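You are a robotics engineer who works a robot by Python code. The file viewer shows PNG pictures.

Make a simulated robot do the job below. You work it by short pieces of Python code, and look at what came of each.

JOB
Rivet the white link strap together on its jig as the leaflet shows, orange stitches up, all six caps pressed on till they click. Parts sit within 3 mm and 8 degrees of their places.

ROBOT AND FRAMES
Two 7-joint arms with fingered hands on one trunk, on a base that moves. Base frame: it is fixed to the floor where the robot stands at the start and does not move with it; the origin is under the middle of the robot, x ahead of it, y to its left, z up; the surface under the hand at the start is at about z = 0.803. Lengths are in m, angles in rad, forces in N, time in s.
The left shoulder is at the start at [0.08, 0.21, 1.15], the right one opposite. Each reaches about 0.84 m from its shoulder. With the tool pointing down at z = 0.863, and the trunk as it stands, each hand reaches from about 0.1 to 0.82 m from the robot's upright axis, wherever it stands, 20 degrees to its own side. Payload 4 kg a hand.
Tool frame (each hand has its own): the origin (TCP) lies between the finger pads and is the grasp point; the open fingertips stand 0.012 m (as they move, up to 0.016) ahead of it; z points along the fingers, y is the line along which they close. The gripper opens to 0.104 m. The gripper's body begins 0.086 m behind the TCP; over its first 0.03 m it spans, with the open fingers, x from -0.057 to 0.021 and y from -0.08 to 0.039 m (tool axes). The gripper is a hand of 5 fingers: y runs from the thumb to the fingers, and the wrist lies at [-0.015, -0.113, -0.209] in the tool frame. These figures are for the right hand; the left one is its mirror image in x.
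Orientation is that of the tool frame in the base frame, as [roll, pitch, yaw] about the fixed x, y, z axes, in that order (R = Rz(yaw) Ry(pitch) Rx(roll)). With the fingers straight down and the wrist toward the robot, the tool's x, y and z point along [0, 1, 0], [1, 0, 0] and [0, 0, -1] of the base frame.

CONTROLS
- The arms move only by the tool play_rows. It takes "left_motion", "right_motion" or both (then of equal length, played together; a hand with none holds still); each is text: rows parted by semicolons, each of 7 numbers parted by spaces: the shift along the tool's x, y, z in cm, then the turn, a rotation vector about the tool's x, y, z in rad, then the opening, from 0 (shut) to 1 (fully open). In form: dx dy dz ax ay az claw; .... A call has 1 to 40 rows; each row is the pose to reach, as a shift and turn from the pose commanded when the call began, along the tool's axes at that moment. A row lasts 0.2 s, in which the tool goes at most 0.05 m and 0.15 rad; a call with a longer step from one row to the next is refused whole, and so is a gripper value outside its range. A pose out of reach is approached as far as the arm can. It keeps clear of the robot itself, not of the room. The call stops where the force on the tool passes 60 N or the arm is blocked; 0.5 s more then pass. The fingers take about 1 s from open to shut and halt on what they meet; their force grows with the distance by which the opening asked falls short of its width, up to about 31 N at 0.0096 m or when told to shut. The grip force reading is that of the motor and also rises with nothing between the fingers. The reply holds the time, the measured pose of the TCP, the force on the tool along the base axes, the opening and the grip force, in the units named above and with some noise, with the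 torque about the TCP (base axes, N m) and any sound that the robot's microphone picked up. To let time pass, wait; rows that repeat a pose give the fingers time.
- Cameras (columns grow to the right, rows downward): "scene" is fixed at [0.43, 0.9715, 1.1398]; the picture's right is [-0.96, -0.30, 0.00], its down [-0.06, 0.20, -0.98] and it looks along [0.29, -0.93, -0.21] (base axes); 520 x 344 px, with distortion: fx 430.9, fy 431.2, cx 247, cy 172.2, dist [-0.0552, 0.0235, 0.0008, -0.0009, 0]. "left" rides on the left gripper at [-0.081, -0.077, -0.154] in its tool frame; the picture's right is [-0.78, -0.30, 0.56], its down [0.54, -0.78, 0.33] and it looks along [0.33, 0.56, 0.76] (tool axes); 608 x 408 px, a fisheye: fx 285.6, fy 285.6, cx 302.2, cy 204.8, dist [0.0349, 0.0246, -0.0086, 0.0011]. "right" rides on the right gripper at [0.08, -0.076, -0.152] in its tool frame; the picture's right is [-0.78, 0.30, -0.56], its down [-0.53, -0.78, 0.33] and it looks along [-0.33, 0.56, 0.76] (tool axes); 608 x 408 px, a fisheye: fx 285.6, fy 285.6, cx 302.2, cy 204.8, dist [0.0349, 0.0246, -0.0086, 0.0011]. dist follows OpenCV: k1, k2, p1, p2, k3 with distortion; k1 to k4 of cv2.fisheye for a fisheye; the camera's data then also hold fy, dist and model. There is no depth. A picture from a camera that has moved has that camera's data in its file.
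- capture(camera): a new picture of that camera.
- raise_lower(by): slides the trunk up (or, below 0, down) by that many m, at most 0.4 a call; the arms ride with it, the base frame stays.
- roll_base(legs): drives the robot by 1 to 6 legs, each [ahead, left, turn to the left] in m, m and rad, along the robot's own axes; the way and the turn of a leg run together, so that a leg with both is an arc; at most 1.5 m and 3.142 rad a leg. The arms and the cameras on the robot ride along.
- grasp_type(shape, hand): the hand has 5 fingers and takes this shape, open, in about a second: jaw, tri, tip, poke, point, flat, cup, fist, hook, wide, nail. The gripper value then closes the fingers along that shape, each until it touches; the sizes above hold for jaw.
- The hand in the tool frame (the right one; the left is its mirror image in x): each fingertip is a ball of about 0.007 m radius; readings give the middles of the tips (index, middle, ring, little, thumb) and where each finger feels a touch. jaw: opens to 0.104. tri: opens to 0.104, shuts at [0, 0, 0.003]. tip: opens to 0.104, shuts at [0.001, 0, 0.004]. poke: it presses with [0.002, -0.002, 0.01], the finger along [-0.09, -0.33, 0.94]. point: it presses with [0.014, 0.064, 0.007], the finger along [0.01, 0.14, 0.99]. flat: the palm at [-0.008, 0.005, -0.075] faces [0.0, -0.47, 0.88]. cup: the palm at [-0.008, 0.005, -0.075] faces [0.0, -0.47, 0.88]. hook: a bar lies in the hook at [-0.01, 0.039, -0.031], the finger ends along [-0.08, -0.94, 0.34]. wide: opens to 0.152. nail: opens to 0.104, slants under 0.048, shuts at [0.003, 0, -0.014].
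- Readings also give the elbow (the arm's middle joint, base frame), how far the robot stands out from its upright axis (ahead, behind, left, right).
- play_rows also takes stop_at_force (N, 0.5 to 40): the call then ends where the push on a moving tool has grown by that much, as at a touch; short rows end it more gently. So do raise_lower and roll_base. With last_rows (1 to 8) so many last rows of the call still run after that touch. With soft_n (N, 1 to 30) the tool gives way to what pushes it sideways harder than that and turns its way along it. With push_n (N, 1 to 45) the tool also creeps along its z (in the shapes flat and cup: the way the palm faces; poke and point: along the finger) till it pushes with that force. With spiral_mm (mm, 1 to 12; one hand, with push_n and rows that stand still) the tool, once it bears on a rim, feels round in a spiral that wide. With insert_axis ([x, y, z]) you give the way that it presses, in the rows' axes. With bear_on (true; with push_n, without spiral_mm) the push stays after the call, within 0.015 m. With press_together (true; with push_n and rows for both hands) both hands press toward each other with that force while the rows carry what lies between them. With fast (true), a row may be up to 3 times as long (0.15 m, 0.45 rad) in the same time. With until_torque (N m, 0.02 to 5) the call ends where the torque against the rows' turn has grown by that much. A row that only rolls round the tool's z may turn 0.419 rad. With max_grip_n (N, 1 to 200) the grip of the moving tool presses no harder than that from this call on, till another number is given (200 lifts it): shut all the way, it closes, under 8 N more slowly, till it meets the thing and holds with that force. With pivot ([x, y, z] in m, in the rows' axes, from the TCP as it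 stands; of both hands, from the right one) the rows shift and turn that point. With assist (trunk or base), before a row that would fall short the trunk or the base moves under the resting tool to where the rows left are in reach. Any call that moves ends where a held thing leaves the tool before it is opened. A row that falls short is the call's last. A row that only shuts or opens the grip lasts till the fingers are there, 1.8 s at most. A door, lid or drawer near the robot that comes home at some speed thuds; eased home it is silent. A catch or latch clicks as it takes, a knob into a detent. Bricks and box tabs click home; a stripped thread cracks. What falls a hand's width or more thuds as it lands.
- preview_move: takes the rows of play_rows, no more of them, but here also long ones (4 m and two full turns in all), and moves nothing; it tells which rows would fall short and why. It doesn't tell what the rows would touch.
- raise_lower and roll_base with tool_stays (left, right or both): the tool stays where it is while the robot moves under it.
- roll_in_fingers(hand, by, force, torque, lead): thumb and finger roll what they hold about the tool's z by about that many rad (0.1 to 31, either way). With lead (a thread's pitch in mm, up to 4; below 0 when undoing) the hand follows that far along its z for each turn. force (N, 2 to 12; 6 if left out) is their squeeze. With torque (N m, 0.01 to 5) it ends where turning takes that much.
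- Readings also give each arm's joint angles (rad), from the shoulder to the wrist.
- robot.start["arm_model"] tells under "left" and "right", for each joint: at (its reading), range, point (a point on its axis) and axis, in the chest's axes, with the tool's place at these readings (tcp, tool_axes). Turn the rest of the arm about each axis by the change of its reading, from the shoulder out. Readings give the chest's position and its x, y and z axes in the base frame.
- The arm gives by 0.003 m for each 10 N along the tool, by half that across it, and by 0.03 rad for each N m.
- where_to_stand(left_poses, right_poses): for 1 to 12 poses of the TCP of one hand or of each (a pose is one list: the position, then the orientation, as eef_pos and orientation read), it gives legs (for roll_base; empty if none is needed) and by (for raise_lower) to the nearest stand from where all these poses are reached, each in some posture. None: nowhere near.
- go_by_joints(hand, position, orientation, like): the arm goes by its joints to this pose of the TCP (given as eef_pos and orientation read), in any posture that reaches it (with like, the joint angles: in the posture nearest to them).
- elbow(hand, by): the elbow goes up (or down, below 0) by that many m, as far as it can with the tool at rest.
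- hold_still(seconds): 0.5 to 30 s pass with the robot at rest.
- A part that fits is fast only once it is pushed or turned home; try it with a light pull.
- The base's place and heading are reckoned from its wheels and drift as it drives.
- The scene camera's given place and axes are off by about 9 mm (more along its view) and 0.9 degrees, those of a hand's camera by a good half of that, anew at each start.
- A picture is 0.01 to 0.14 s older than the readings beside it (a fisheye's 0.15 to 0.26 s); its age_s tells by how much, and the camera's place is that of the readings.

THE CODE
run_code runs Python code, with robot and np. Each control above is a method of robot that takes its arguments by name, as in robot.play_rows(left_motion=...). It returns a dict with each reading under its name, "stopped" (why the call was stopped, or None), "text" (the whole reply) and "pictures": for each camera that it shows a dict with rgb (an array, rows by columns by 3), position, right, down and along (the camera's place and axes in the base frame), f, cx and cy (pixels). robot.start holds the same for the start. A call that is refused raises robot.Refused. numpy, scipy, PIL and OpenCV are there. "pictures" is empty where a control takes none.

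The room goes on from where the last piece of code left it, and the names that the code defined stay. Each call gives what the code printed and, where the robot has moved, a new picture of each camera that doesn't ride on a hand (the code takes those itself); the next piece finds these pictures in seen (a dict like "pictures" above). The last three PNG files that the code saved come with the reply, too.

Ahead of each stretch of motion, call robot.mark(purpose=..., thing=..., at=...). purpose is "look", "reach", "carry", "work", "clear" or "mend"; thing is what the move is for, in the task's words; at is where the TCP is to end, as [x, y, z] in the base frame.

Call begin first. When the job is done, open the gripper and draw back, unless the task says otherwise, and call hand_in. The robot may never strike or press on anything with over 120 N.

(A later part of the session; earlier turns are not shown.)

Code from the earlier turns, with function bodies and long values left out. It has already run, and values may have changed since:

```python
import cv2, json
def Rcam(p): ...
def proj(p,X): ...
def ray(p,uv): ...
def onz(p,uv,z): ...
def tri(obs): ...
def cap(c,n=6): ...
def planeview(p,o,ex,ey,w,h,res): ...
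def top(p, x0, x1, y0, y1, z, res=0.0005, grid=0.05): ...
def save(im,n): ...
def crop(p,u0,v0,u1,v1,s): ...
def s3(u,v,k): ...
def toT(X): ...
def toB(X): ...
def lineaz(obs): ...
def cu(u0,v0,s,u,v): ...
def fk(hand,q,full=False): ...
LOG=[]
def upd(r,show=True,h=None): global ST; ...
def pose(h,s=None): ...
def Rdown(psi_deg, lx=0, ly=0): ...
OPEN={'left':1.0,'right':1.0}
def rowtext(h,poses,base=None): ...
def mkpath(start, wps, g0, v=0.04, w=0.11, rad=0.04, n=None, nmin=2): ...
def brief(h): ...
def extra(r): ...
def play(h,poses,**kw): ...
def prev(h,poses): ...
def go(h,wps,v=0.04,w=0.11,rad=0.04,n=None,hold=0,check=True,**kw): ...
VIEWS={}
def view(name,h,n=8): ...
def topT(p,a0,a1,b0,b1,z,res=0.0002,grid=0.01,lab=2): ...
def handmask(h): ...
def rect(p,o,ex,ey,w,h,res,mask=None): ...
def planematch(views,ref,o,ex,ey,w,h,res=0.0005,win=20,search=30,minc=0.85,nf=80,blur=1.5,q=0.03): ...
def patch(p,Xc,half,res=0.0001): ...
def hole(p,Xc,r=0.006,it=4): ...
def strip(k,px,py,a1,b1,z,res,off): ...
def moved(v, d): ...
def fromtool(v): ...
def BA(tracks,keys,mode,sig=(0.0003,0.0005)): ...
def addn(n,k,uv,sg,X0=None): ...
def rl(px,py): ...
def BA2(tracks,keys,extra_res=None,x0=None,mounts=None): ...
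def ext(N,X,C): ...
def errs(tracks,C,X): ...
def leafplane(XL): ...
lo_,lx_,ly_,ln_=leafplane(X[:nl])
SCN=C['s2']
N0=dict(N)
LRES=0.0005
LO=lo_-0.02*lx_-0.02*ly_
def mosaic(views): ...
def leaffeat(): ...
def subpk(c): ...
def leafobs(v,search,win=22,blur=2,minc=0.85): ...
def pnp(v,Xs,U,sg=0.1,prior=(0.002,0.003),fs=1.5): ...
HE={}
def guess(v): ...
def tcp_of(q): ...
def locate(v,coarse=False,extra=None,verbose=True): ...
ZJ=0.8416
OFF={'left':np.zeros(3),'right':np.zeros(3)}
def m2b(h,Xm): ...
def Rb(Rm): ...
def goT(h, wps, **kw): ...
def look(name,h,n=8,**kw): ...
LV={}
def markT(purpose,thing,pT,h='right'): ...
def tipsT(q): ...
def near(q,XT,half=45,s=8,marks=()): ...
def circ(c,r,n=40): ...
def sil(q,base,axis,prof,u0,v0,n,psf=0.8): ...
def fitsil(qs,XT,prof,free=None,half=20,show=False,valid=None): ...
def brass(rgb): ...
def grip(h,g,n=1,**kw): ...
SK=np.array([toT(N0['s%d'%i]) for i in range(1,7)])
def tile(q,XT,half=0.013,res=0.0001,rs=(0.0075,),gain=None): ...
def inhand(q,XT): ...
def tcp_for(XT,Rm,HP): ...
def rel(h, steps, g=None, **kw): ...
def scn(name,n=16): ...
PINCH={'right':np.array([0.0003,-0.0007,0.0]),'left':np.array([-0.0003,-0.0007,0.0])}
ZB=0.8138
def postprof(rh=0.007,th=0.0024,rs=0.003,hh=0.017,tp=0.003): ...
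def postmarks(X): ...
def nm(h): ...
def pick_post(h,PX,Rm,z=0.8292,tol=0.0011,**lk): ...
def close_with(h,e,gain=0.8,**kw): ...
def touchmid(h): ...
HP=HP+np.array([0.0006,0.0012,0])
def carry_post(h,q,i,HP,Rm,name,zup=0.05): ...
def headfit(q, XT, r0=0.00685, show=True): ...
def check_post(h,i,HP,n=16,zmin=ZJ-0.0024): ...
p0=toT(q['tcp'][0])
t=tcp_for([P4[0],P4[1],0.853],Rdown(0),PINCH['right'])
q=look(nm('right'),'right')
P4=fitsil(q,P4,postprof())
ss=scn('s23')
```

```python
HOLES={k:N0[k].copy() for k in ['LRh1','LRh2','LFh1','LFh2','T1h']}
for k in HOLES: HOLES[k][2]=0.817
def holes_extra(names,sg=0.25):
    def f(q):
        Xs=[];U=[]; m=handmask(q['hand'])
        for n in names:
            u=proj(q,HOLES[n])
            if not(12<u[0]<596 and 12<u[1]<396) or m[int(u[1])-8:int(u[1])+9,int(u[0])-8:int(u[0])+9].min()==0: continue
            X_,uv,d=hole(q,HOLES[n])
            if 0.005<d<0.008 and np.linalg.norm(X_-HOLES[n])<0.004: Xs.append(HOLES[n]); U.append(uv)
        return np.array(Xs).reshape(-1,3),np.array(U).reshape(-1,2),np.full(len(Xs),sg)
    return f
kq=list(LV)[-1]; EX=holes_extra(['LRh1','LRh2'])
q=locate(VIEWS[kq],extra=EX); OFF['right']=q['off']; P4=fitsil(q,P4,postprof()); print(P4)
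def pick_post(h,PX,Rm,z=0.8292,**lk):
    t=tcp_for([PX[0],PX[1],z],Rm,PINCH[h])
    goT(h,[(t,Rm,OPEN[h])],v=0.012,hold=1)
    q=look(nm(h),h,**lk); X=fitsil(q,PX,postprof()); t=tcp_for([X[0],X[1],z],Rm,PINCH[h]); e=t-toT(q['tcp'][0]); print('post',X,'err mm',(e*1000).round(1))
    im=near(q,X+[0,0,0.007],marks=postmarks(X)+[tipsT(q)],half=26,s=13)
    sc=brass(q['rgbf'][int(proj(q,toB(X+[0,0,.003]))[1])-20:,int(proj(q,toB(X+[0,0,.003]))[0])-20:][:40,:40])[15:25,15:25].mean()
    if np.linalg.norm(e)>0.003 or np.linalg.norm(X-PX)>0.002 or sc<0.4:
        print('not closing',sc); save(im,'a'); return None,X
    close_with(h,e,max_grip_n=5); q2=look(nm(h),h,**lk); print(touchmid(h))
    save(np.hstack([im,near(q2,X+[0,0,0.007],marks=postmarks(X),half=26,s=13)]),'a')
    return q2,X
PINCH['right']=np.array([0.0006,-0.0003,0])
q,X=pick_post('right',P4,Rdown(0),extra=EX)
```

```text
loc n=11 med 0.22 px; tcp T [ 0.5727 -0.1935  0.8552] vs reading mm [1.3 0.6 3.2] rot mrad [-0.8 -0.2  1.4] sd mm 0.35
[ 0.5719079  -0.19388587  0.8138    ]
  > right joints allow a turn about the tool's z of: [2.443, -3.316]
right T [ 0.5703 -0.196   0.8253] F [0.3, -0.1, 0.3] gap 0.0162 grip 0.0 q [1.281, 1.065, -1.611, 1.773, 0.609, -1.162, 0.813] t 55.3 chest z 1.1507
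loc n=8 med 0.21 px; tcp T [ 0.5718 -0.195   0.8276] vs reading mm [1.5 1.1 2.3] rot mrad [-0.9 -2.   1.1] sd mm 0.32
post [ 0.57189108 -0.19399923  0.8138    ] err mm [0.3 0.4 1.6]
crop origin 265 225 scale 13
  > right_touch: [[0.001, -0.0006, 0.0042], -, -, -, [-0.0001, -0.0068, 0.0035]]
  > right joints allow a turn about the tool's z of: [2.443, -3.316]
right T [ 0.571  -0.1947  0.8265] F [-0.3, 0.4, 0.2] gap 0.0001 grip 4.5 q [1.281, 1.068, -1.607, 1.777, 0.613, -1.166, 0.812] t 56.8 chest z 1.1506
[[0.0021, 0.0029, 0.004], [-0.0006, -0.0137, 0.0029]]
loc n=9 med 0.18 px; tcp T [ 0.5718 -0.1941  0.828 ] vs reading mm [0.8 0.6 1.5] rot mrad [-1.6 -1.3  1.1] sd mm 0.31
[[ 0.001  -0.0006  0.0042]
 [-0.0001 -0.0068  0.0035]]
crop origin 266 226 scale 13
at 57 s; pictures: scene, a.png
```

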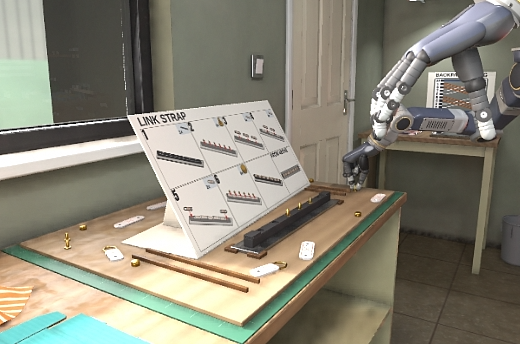

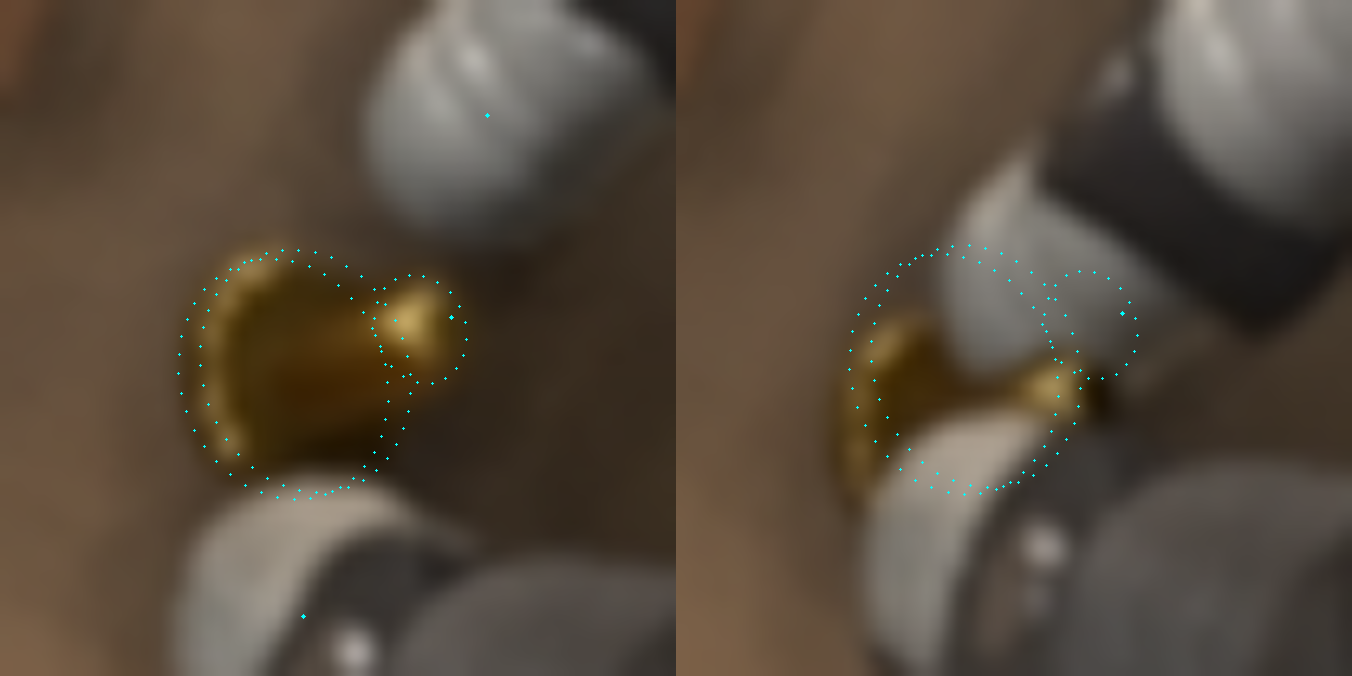

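```python
tm=touchmid('right').mean(0); p,Rt=q['tcp']; Xg=toT(p+Rt@np.array([tm[0],tm[1],0])); Xg[2]=ZB+0.0024
Xh,e=headfit(q,Xg); print(Xg,Xh,e)
HP=inhand(q,Xh-[0,0,0.0024]); print(HP)
q,X=carry_post('right',q,5,HP,Rdown(0),'fourth post to recess 6') if False else (q,X)
def carry_post(h,q,i,HP,Rm,name,zup=0.06,via=()):
    t=tcp_for([SK[i,0],SK[i,1],ZJ+0.002],Rm,HP); p0=toT(q['tcp'][0])
    markT('carry',name,t-[0,0,0.0045],h)
    goT(h,[(p0+[0,0,zup],Rm,0),*via,(t+[0,0,0.03],Rm,0),(t,None,0)],v=0.034,rad=0.022,hold=2)
    return check_post(h,i,HP)
q,off=carry_post('right',q,5,HP,Rdown(0),'fourth post to recess 6')
save(np.hstack([tile(q,SK[i],half=0.013,res=0.00005,rs=(0.007,)) for i in [3,4]]),'b')
```

```text
[ 0.5681303  -0.19364395  0.8162    ] [ 0.56765124 -0.19361078  0.8162    ] 0.13533385243481402
[ 0.00056118 -0.00423397  0.01422183]
  > left_mean force: [0.2, 0.05, 0.25]
  > right_mean force: [-0.07, 0.11, -0.22]
  > right_touch: [[0.0007, -0.0005, 0.0044], -, -, -, [0.0006, -0.0058, 0.0038]]
  > right joints allow a turn about the tool's z of: [1.92, -2.443]
right T [0.5996 0.016  0.8564] F [0.0, 0.1, -0.1] gap 0.0001 grip 5.1 q [0.531, 1.175, -1.443, 1.508, 0.571, -1.412, 1.192] t 59.9 chest z 1.1497
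loc n=47 med 0.06 px; tcp T [0.5998 0.0156 0.8576] vs reading mm [ 0.2 -0.4  1.2] rot mrad [0.3 0.6 0.3] sd mm 0.13
carried est [-1.62 -1.05  1.7 ] seen head off mm [-1.73  0.11  1.79] fit 0.07
at 60 s; pictures: scene, a.png, b.png
```

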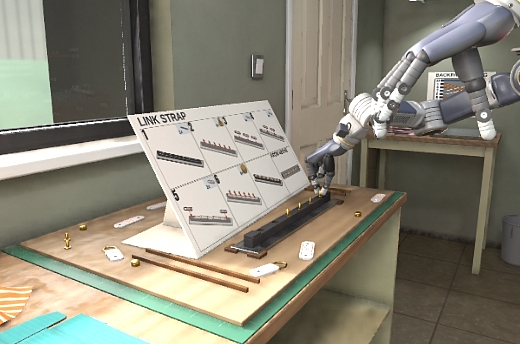

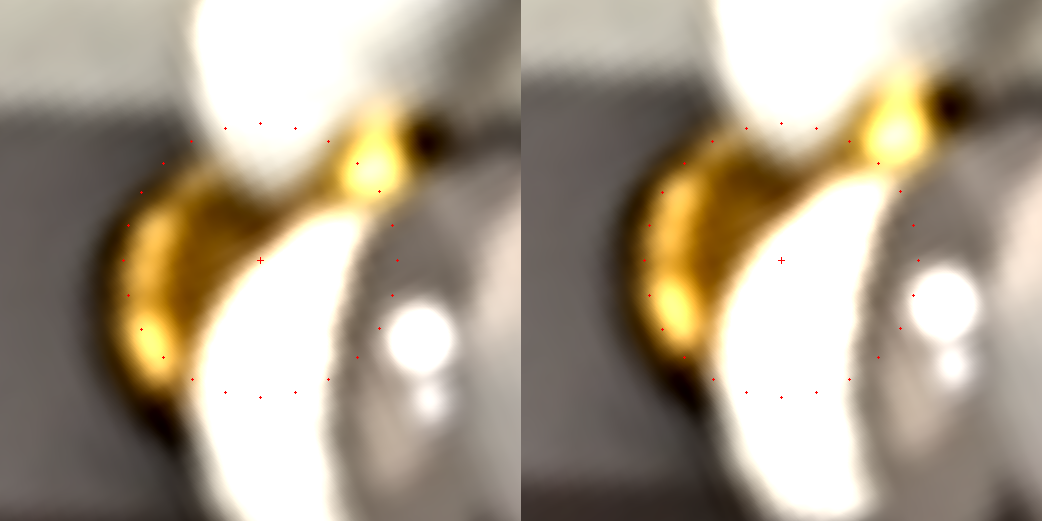

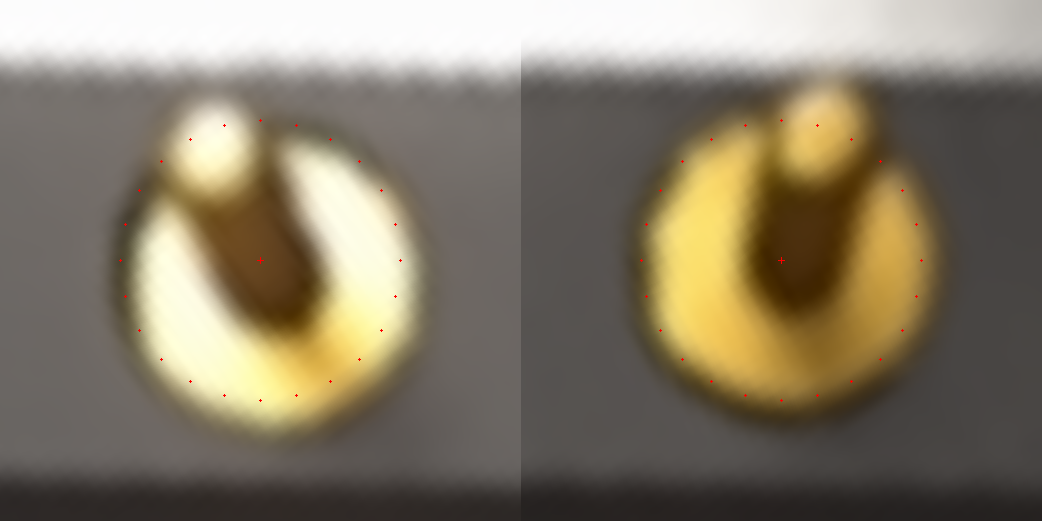

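```python
def seat_post(h,i,HP,off,tol=0.00042):
    for k in range(3):
        if np.linalg.norm(off[:2])<tol: break
        d=-off[:2]*0.85; dz=-max(0,min(off[2]-0.0012,0.002))*0.8
        rel(h,[(d[0]*.6,d[1]*.6,dz*.6),(d[0],d[1],dz),(d[0],d[1],dz)])
        q,off=check_post(h,i,HP)
    else:
        if np.linalg.norm(off[:2])>tol: return None,off
    D=(off[2]+0.0026)*0.88; d=-off[:2]*0.5
    rel(h,[(d[0],d[1],-D*f) for f in (0.28,0.56,0.84,1,1)])
    return check_post(h,i,HP)
q,off=seat_post('right',5,HP,off)
```

```text
> right_touch: [[0.0013, 0.0003, 0.0038], -, -, -, [0.0009, -0.0054, 0.0026]]
  > right joints allow a turn about the tool's z of: [1.92, -2.443]
right T [0.6014 0.0161 0.8552] F [-0.9, -0.4, -1.2] gap 0.0001 grip 4.6 q [0.529, 1.175, -1.443, 1.503, 0.571, -1.408, 1.189] t 60.6 chest z 1.1497
loc n=47 med 0.06 px; tcp T [0.6011 0.0157 0.8572] vs reading mm [-0.4 -0.4  2. ] rot mrad [0.4 0.6 0.9] sd mm 0.12
carried est [-0.35 -0.96  1.32] seen head off mm [-0.39 -0.03  1.41] fit 0.17
  > right_touch: [[0.0015, 0.0006, 0.0045], -, -, -, [0.0009, -0.0061, 0.0028]]
  > right joints allow a turn about the tool's z of: [1.92, -2.443]
right T [0.6012 0.0148 0.8541] F [-1.2, 0.9, 2.2] gap 0.0001 grip 5.0 q [0.529, 1.169, -1.445, 1.497, 0.565, -1.4, 1.189] t 61.7 chest z 1.1497
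loc n=45 med 0.06 px; tcp T [0.6015 0.0158 0.8549] vs reading mm [0.3 1.  0.8] rot mrad [ 0.9  1.1 -1.6] sd mm 0.14
carried est [ 0.11 -0.84 -0.96] seen head off mm [ 0.83 -0.47 -0.87] fit 0.19
at 62 s; pictures: scene, a.png
```

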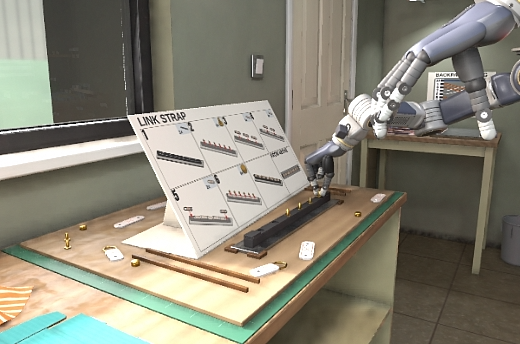

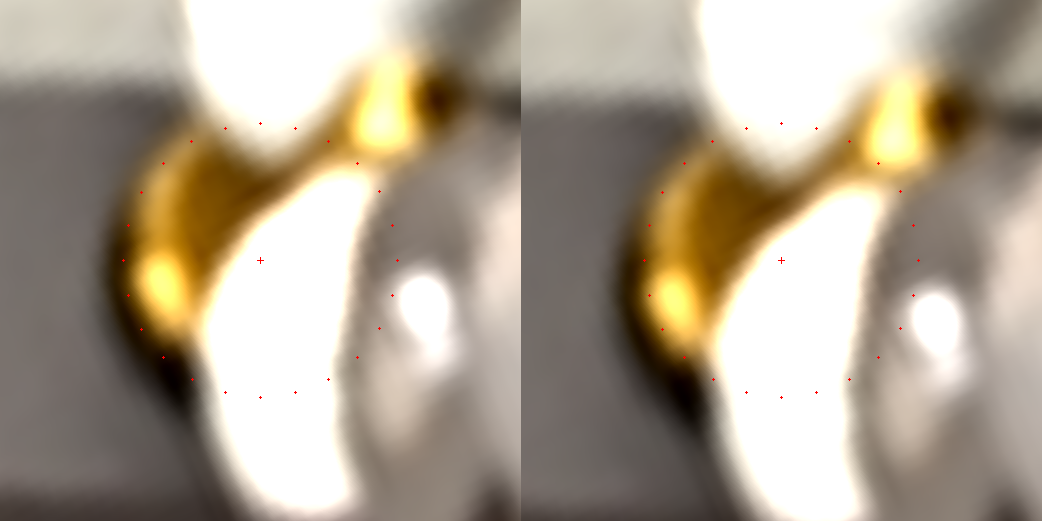

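```python
ks=list(LV); print(ks[-12:])
k4=[k for k in ks if abs(toT(LV[k]['tcp'][0])[1]+0.1)<0.01]; print(k4)
save(np.vstack([np.hstack([tile(LV[k],SK[i],half=0.012,res=0.00006,gain=60) for i in [4,5]]) for k in k4[:2]]),'a')
save(np.hstack([cv2.resize(LV[k]['rgb'][232:282,260:310],None,fx=14,fy=14,interpolation=cv2.INTER_CUBIC) for k in ks[-2:]]),'b')
ss=scn('s24'); save(near(ss,SK[5]+[0,0,0.004],marks=postmarks(SK[5]-[0,0,0.0024]),half=14,s=30),'c')
```

```text
['r21', 'r23', 'r24', 'r25', 'r26', 'r27', 'r28', 'r29', 'r30', 'r31', 'r32', 'r33']
['r21', 'r23', 'r24']
crop origin 305 180 scale 30
at 62 s; pictures: a.png, b.png, c.png
```

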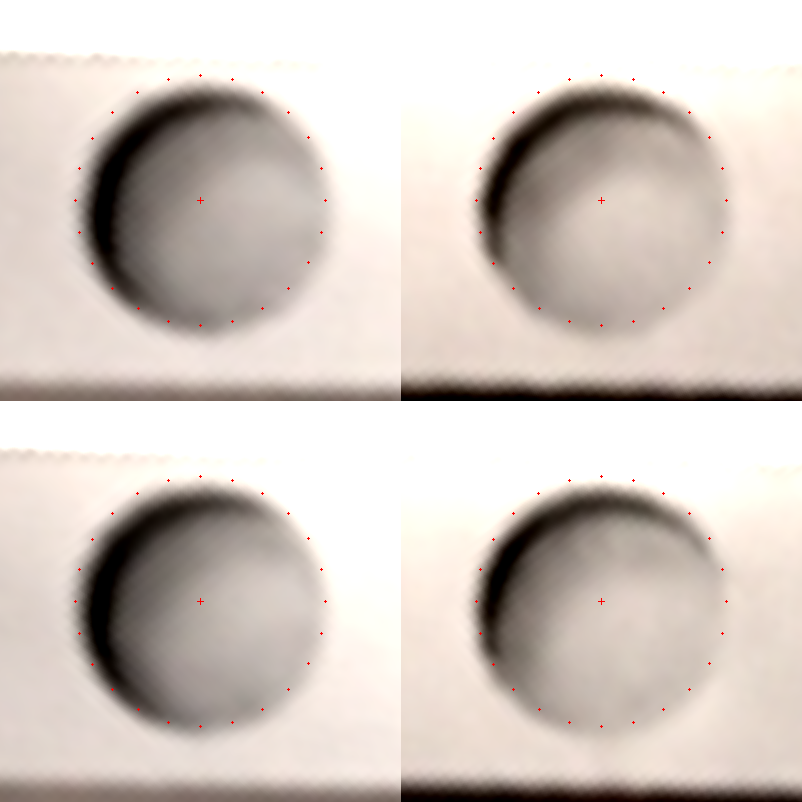

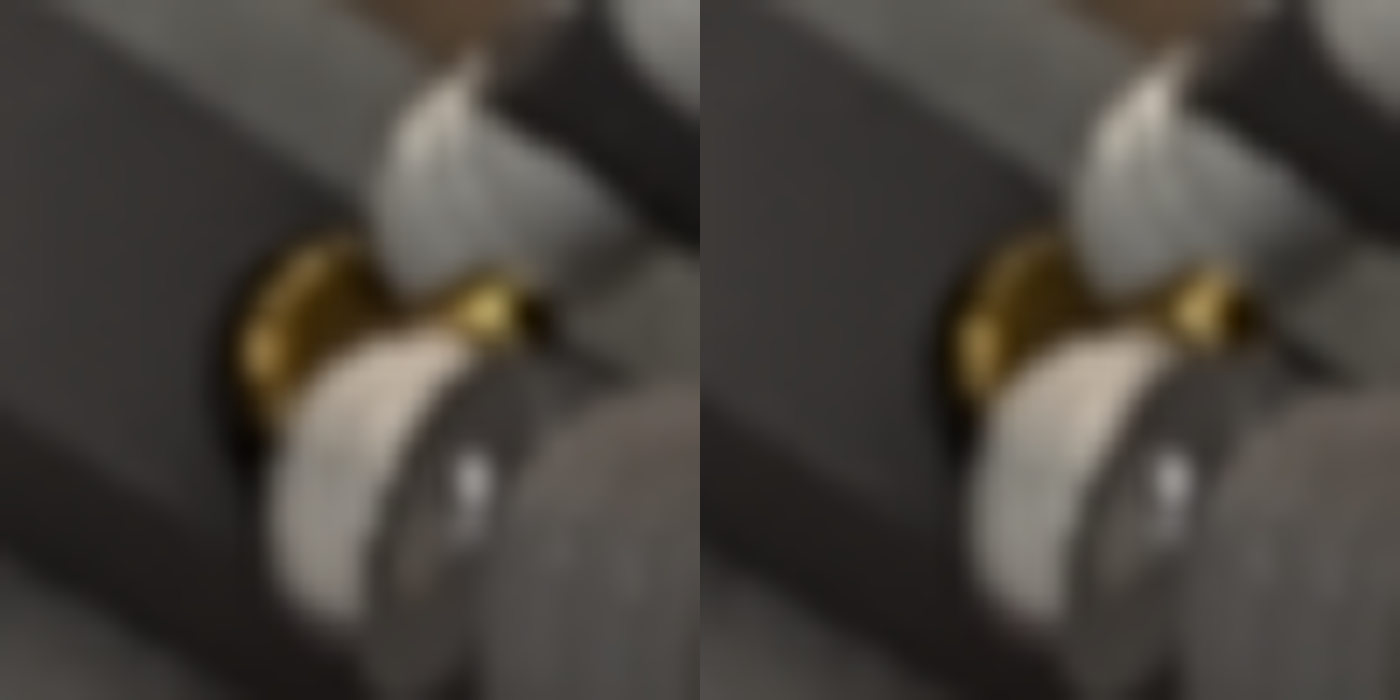

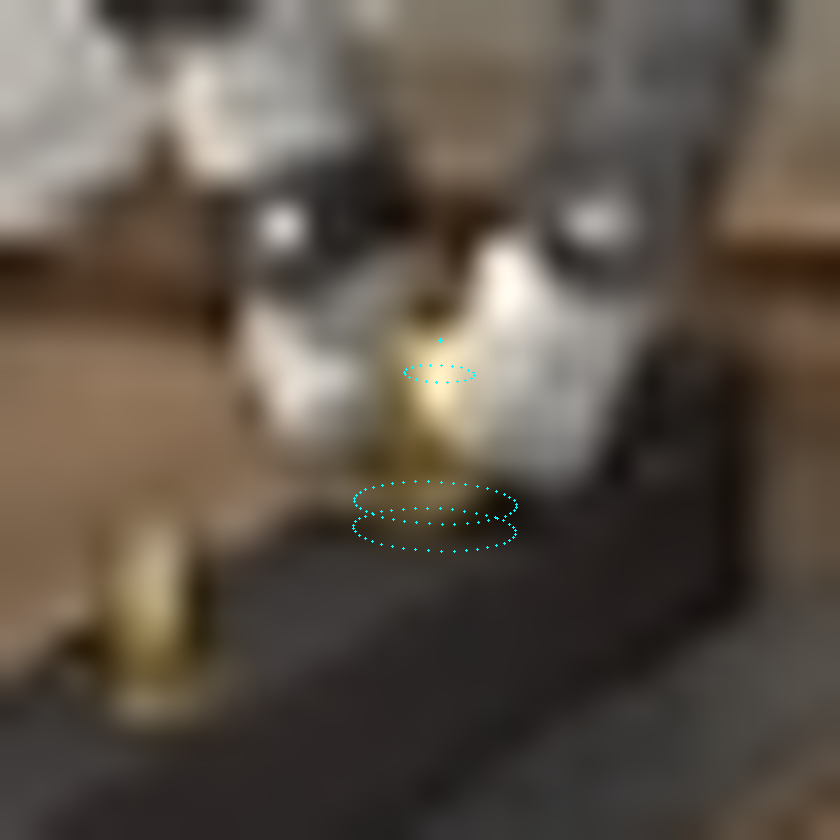

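```python
SK[:,0]+=np.array([0,-0.1,-0.25,-0.4,-0.55,-0.65])*1e-3; SK[:,1]+=np.array([0,0,0,-0.1,-0.2,-0.2])*1e-3
rel('right',[(-0.0007,0,0.0003),(-0.0013,0,0.0003),(-0.0013,0,-0.0004),(-0.0013,0,-0.0004)])
q,off=check_post('right',5,HP)
```

```text
> right_touch: [[0.0014, 0.0004, 0.0049], -, -, -, [0.0014, -0.0062, 0.0032]]
  > right joints allow a turn about the tool's z of: [1.92, -2.443]
right T [0.6014 0.0158 0.8531] F [-0.5, -0.6, 3.1] gap 0.0001 grip 4.9 q [0.531, 1.168, -1.445, 1.501, 0.564, -1.403, 1.19] t 62.6 chest z 1.1497
loc n=45 med 0.06 px; tcp T [0.6009 0.0157 0.8547] vs reading mm [-0.5 -0.1  1.6] rot mrad [1.2 1.1 0.7] sd mm 0.14
carried est [ 0.14 -0.69 -1.23] seen head off mm [ 1.14 -0.3  -1.14] fit 0.25
at 63 s; pictures: scene, a.png
```

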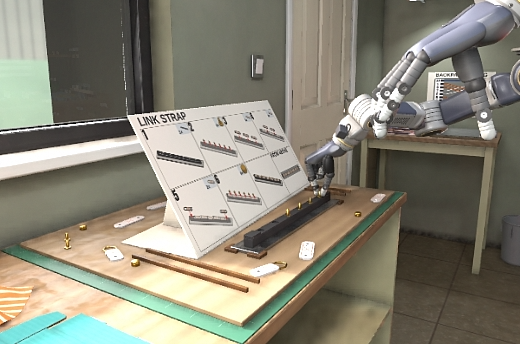

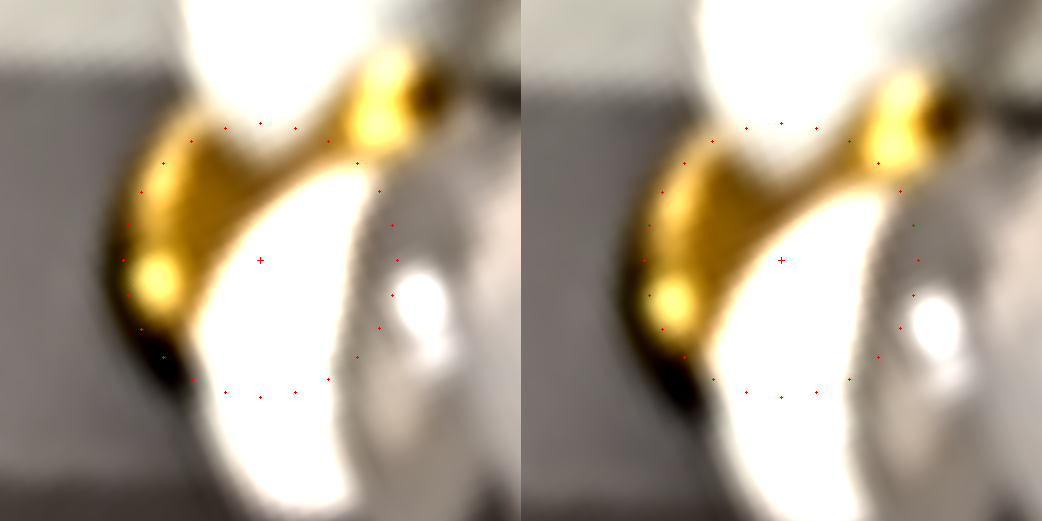

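```python
rel('right',[(0,0,0.001),(0,-0.0001,0.0018),(0,-0.0001,0.0018)])
q,off=check_post('right',5,HP)
```

```text
> right_touch: [[0.0006, 0.0001, 0.0038], -, -, -, [0.0012, -0.0065, 0.0037]]
  > right joints allow a turn about the tool's z of: [1.92, -2.443]
right T [0.6008 0.0149 0.8543] F [0.1, -0.3, -0.4] gap 0.0001 grip 5.7 q [0.527, 1.169, -1.443, 1.499, 0.565, -1.407, 1.19] t 63.3 chest z 1.1496
loc n=45 med 0.06 px; tcp T [0.6007 0.0161 0.8549] vs reading mm [-0.1  1.2  0.6] rot mrad [ 0.6 -0.4  0.2] sd mm 0.14
carried est [-0.04 -0.32 -0.99] seen head off mm [ 0.92 -0.04 -0.9 ] fit 0.28
at 63 s; pictures: scene, a.png
```

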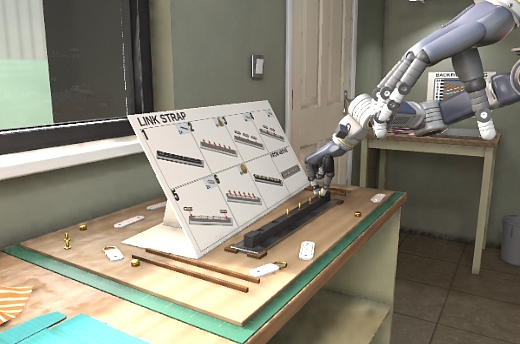

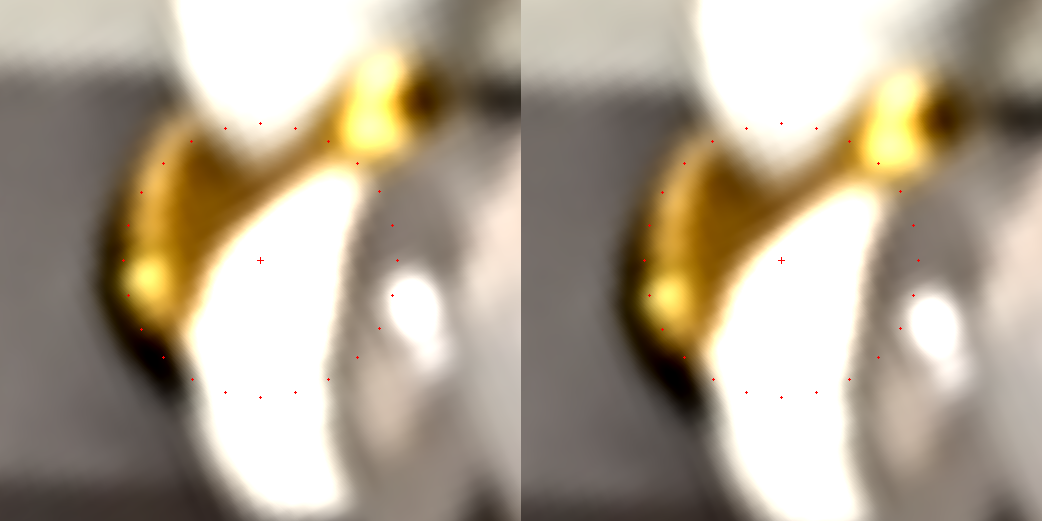

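```python
rel('right',[(-0.0007,-0.0003,0),(-0.0012,-0.0005,0),(-0.0012,-0.0005,0)])
q,off=check_post('right',5,HP)
```

```text
> right_touch: [[0.0015, -0.0003, 0.004], -, -, -, [0.0017, -0.0055, 0.003]]
  > right joints allow a turn about the tool's z of: [1.92, -2.443]
right T [0.5991 0.0156 0.8525] F [0.2, 0.6, 0.0] gap 0.0001 grip 5.0 q [0.534, 1.173, -1.459, 1.506, 0.569, -1.4, 1.203] t 64.1 chest z 1.1514
loc n=45 med 0.06 px; tcp T [0.5997 0.0158 0.8546] vs reading mm [0.6 0.2 2.1] rot mrad [1.  0.6 0.4] sd mm 0.14
carried est [-1.03 -0.68 -1.25] seen head off mm [-0.08  0.08 -1.16] fit 0.11
at 64 s; pictures: scene, a.png
```

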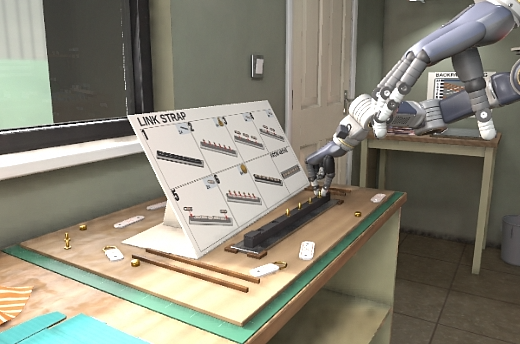

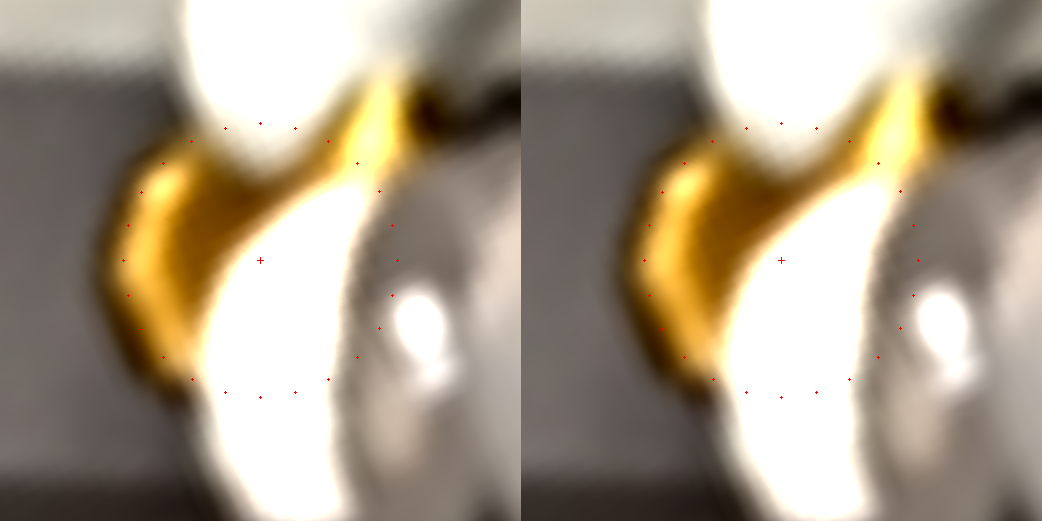

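```python
rel('right',[(0,0,-0.0005),(0,0,-0.001)])
p0=toT(q['tcp'][0]); markT('clear','fourth post',[0.56,-0.03,0.93]); r=grip('right',0.17)
goT('right',[(p0+[0,0,0.035],Rdown(0),0.17),([0.56,-0.03,0.93],None,0.17)],v=0.03,rad=0.02)
q=look(nm('right'),'right',12)
save(np.hstack([tile(q,SK[i],half=0.015,res=0.00008,rs=(0.007,)) for i in [2,3,4,5]]),'a')
ss=scn('s25'); save(near(ss,(SK[3]+SK[4])/2+[0,0,0.004],marks=sum([postmarks(SK[i]-[0,0,0.0024]) for i in (2,3,4,5)],[]),half=24,s=22),'b')
save(crop(q,0,0,608,408,2),'c')
LC=[toT(LO+x*LRES*lx_+y*LRES*ly_) for x,y in [(45,15),(1319,15),(1319,613),(45,613)]]; print(np.round(LC,4))
```

```text
> right_touch: [[0.0011, -0.0005, 0.0032], -, -, -, [0.001, -0.0059, 0.0028]]
  > right joints allow a turn about the tool's z of: [1.92, -2.443]
right T [0.5996 0.0147 0.8529] F [0.7, 0.7, -0.3] gap 0.0001 grip 5.0 q [0.532, 1.171, -1.461, 1.504, 0.567, -1.398, 1.203] t 64.9 chest z 1.1514
  > left_mean force: [0.2, 0.26, -0.14]
  > right_mean force: [0.04, -0.08, 0.08]
  > right joints allow a turn about the tool's z of: [1.92, -2.443]
right T [0.5996 0.0147 0.8529] F [0.4, 0.9, 0.2] gap 0.0178 grip 0.0 q [0.532, 1.171, -1.461, 1.504, 0.567, -1.398, 1.203] t 66.4 chest z 1.1514
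[[0.0002, 0.016, 0.004], [0.0006, -0.0163, 0.0028]]
  > right joints allow a turn about the tool's z of: [2.269, -3.491]
right T [ 0.5595 -0.0294  0.928 ] F [-0.6, 0.2, 1.1] gap 0.0177 grip 0.2 q [0.696, 1.264, -1.354, 1.791, 0.695, -1.606, 1.169] t 68.3 chest z 1.1495
loc n=50 med 0.05 px; tcp T [ 0.5598 -0.0306  0.9299] vs reading mm [ 0.3 -1.2  1.9] rot mrad [ 0.9 -1.1  0. ] sd mm 0.24
crop origin 280 179 scale 22
[[ 0.8096  0.462   1.0772]
 [ 0.857  -0.1733  1.0772]
 [ 0.7073 -0.1845  0.8186]
 [ 0.6598  0.4508  0.8186]]
at 68 s; pictures: scene, a.png, b.png, c.png
```

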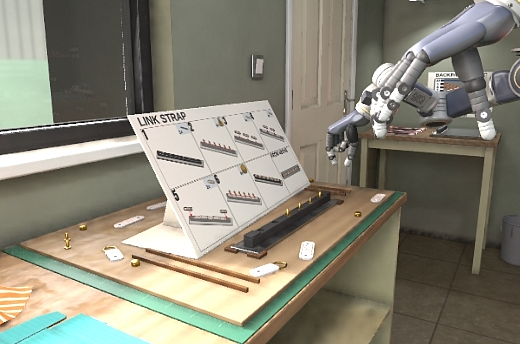

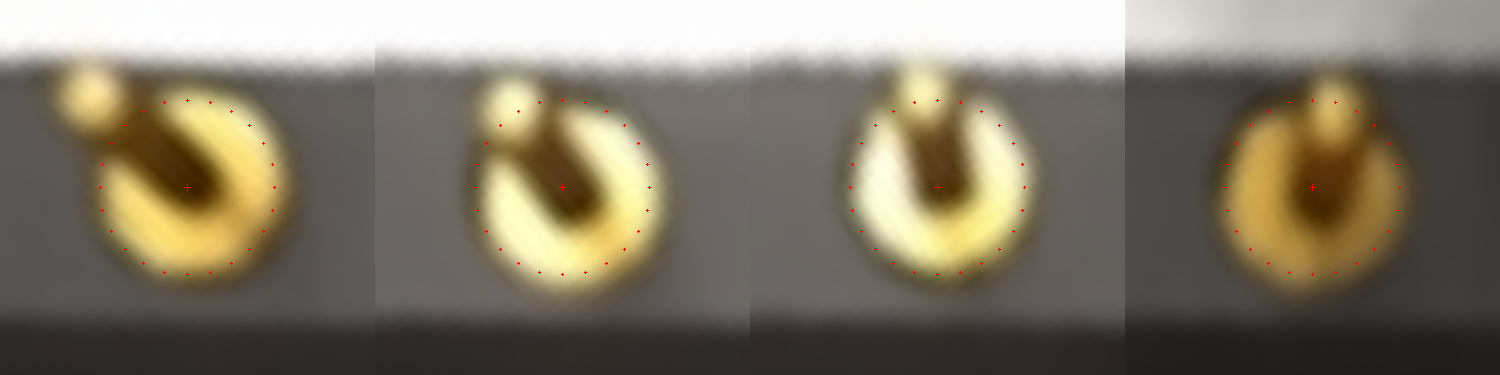

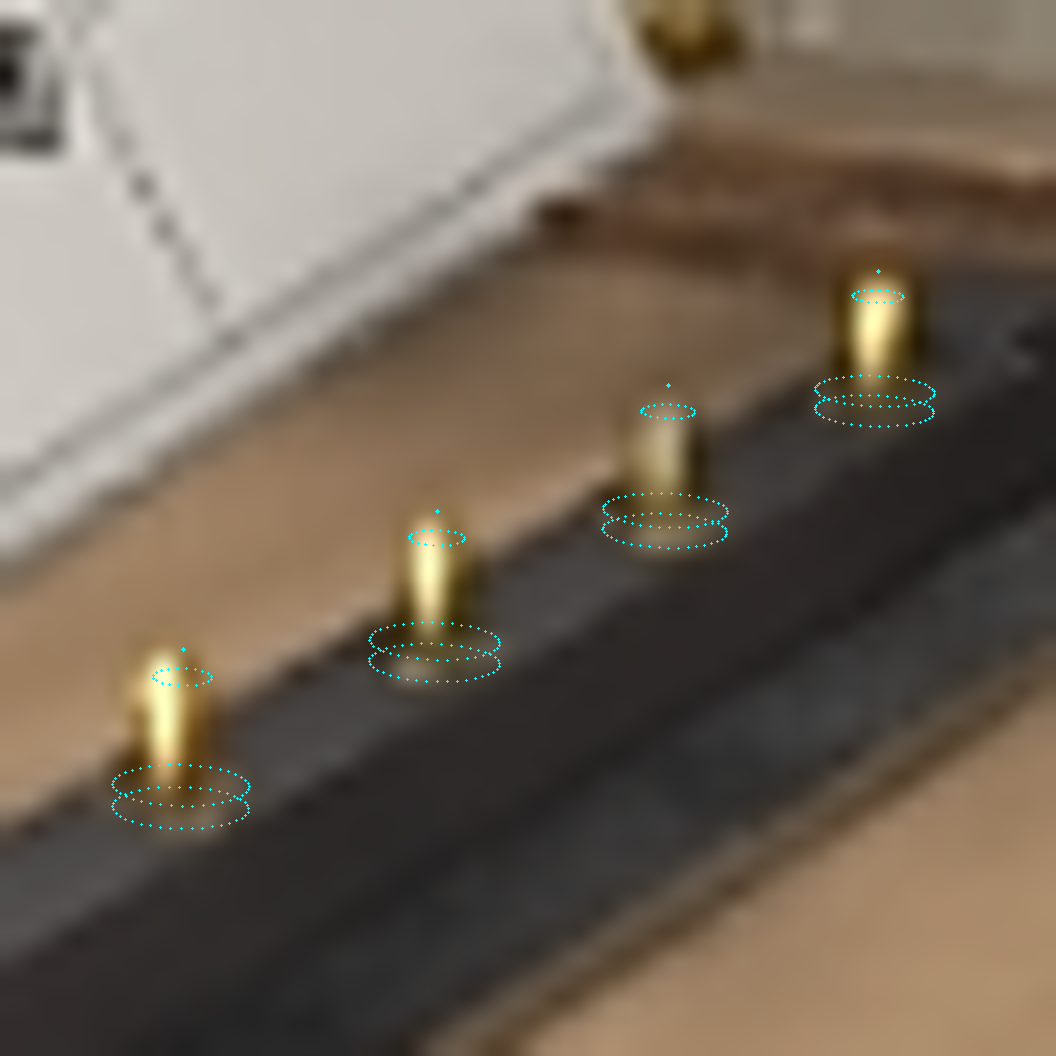

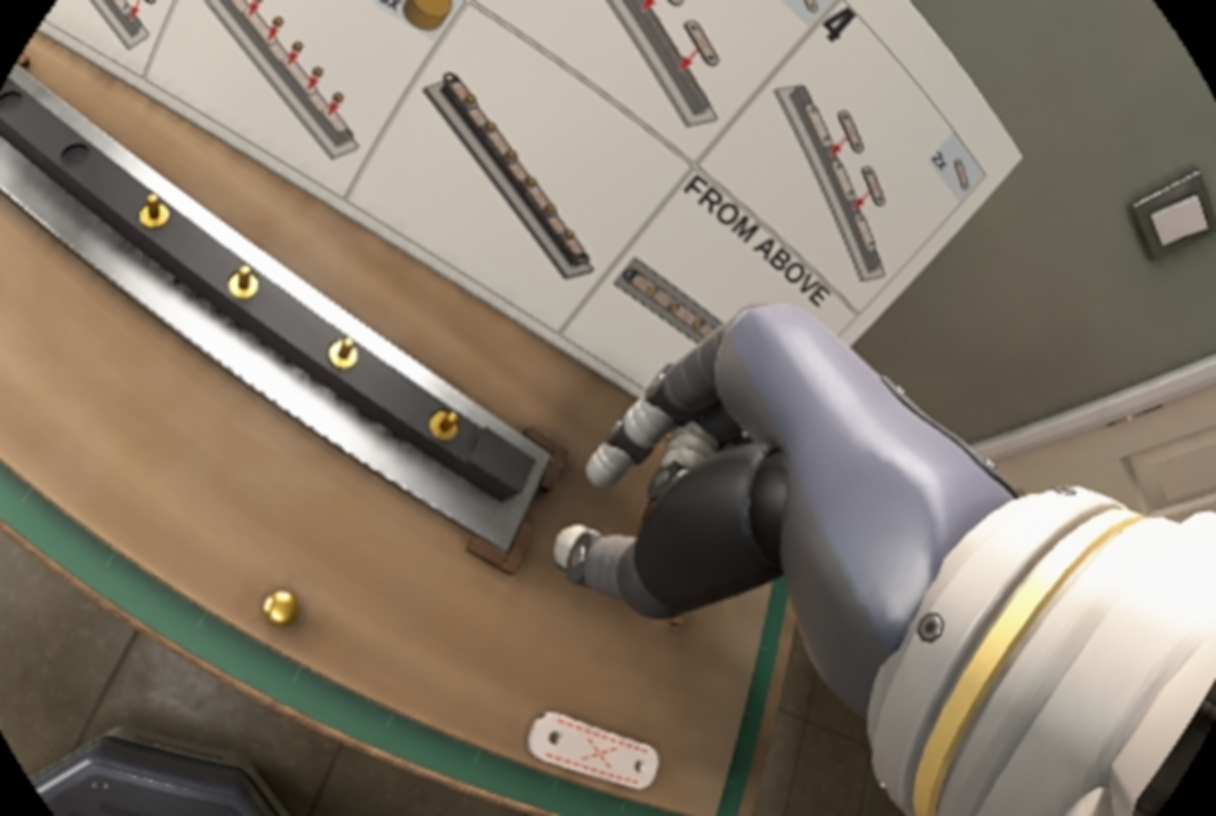

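```python
def chestT(s):
    return np.array(s['chest position']),np.array(s['chest axes']).T
def armpts(h,s):
    p,Rt,pts,axs=fk(h,s[h+'_joint angles'],True); c,Rc=chestT(s)
    return p@Rc.T+c,Rc@Rt,pts@Rc.T+c,axs@Rc.T
def drawarm(v,s,h,u0,v0,u1,v1,sc):
    im=crop(v,u0,v0,u1,v1,sc).copy(); p,Rt,pts,axs=armpts(h,s)
    for X,r in [(pts[3],0.05),(pts[5],0.05),((pts[3]+pts[5])/2,0.05),(pts[6],0.045),(p+Rt@HE[h][0],0.025),(p,0.005)]:
        u=(proj(v,X)-[u0,v0]+.5)*sc; d=np.linalg.norm(X-v['position']); cv2.circle(im,(int(u[0]),int(u[1])),int(r/d*v['f']*sc*1.08),(0,255,255),1)
    return im
ss=scn('s26'); s_=LOG[-1]
v=dict(SCN); v['rgb']=VIEWS['s17']['rgb']
s17=[s for s in LOG if abs(s.get('time_s',0)-32.9)<0.05][0]
save(drawarm(v,s17,'right',260,40,520,240,6),'a')
save(drawarm(ss,s_,'right',290,40,520,240,6),'b')
```

```text
at 68 s; pictures: a.png, b.png
```

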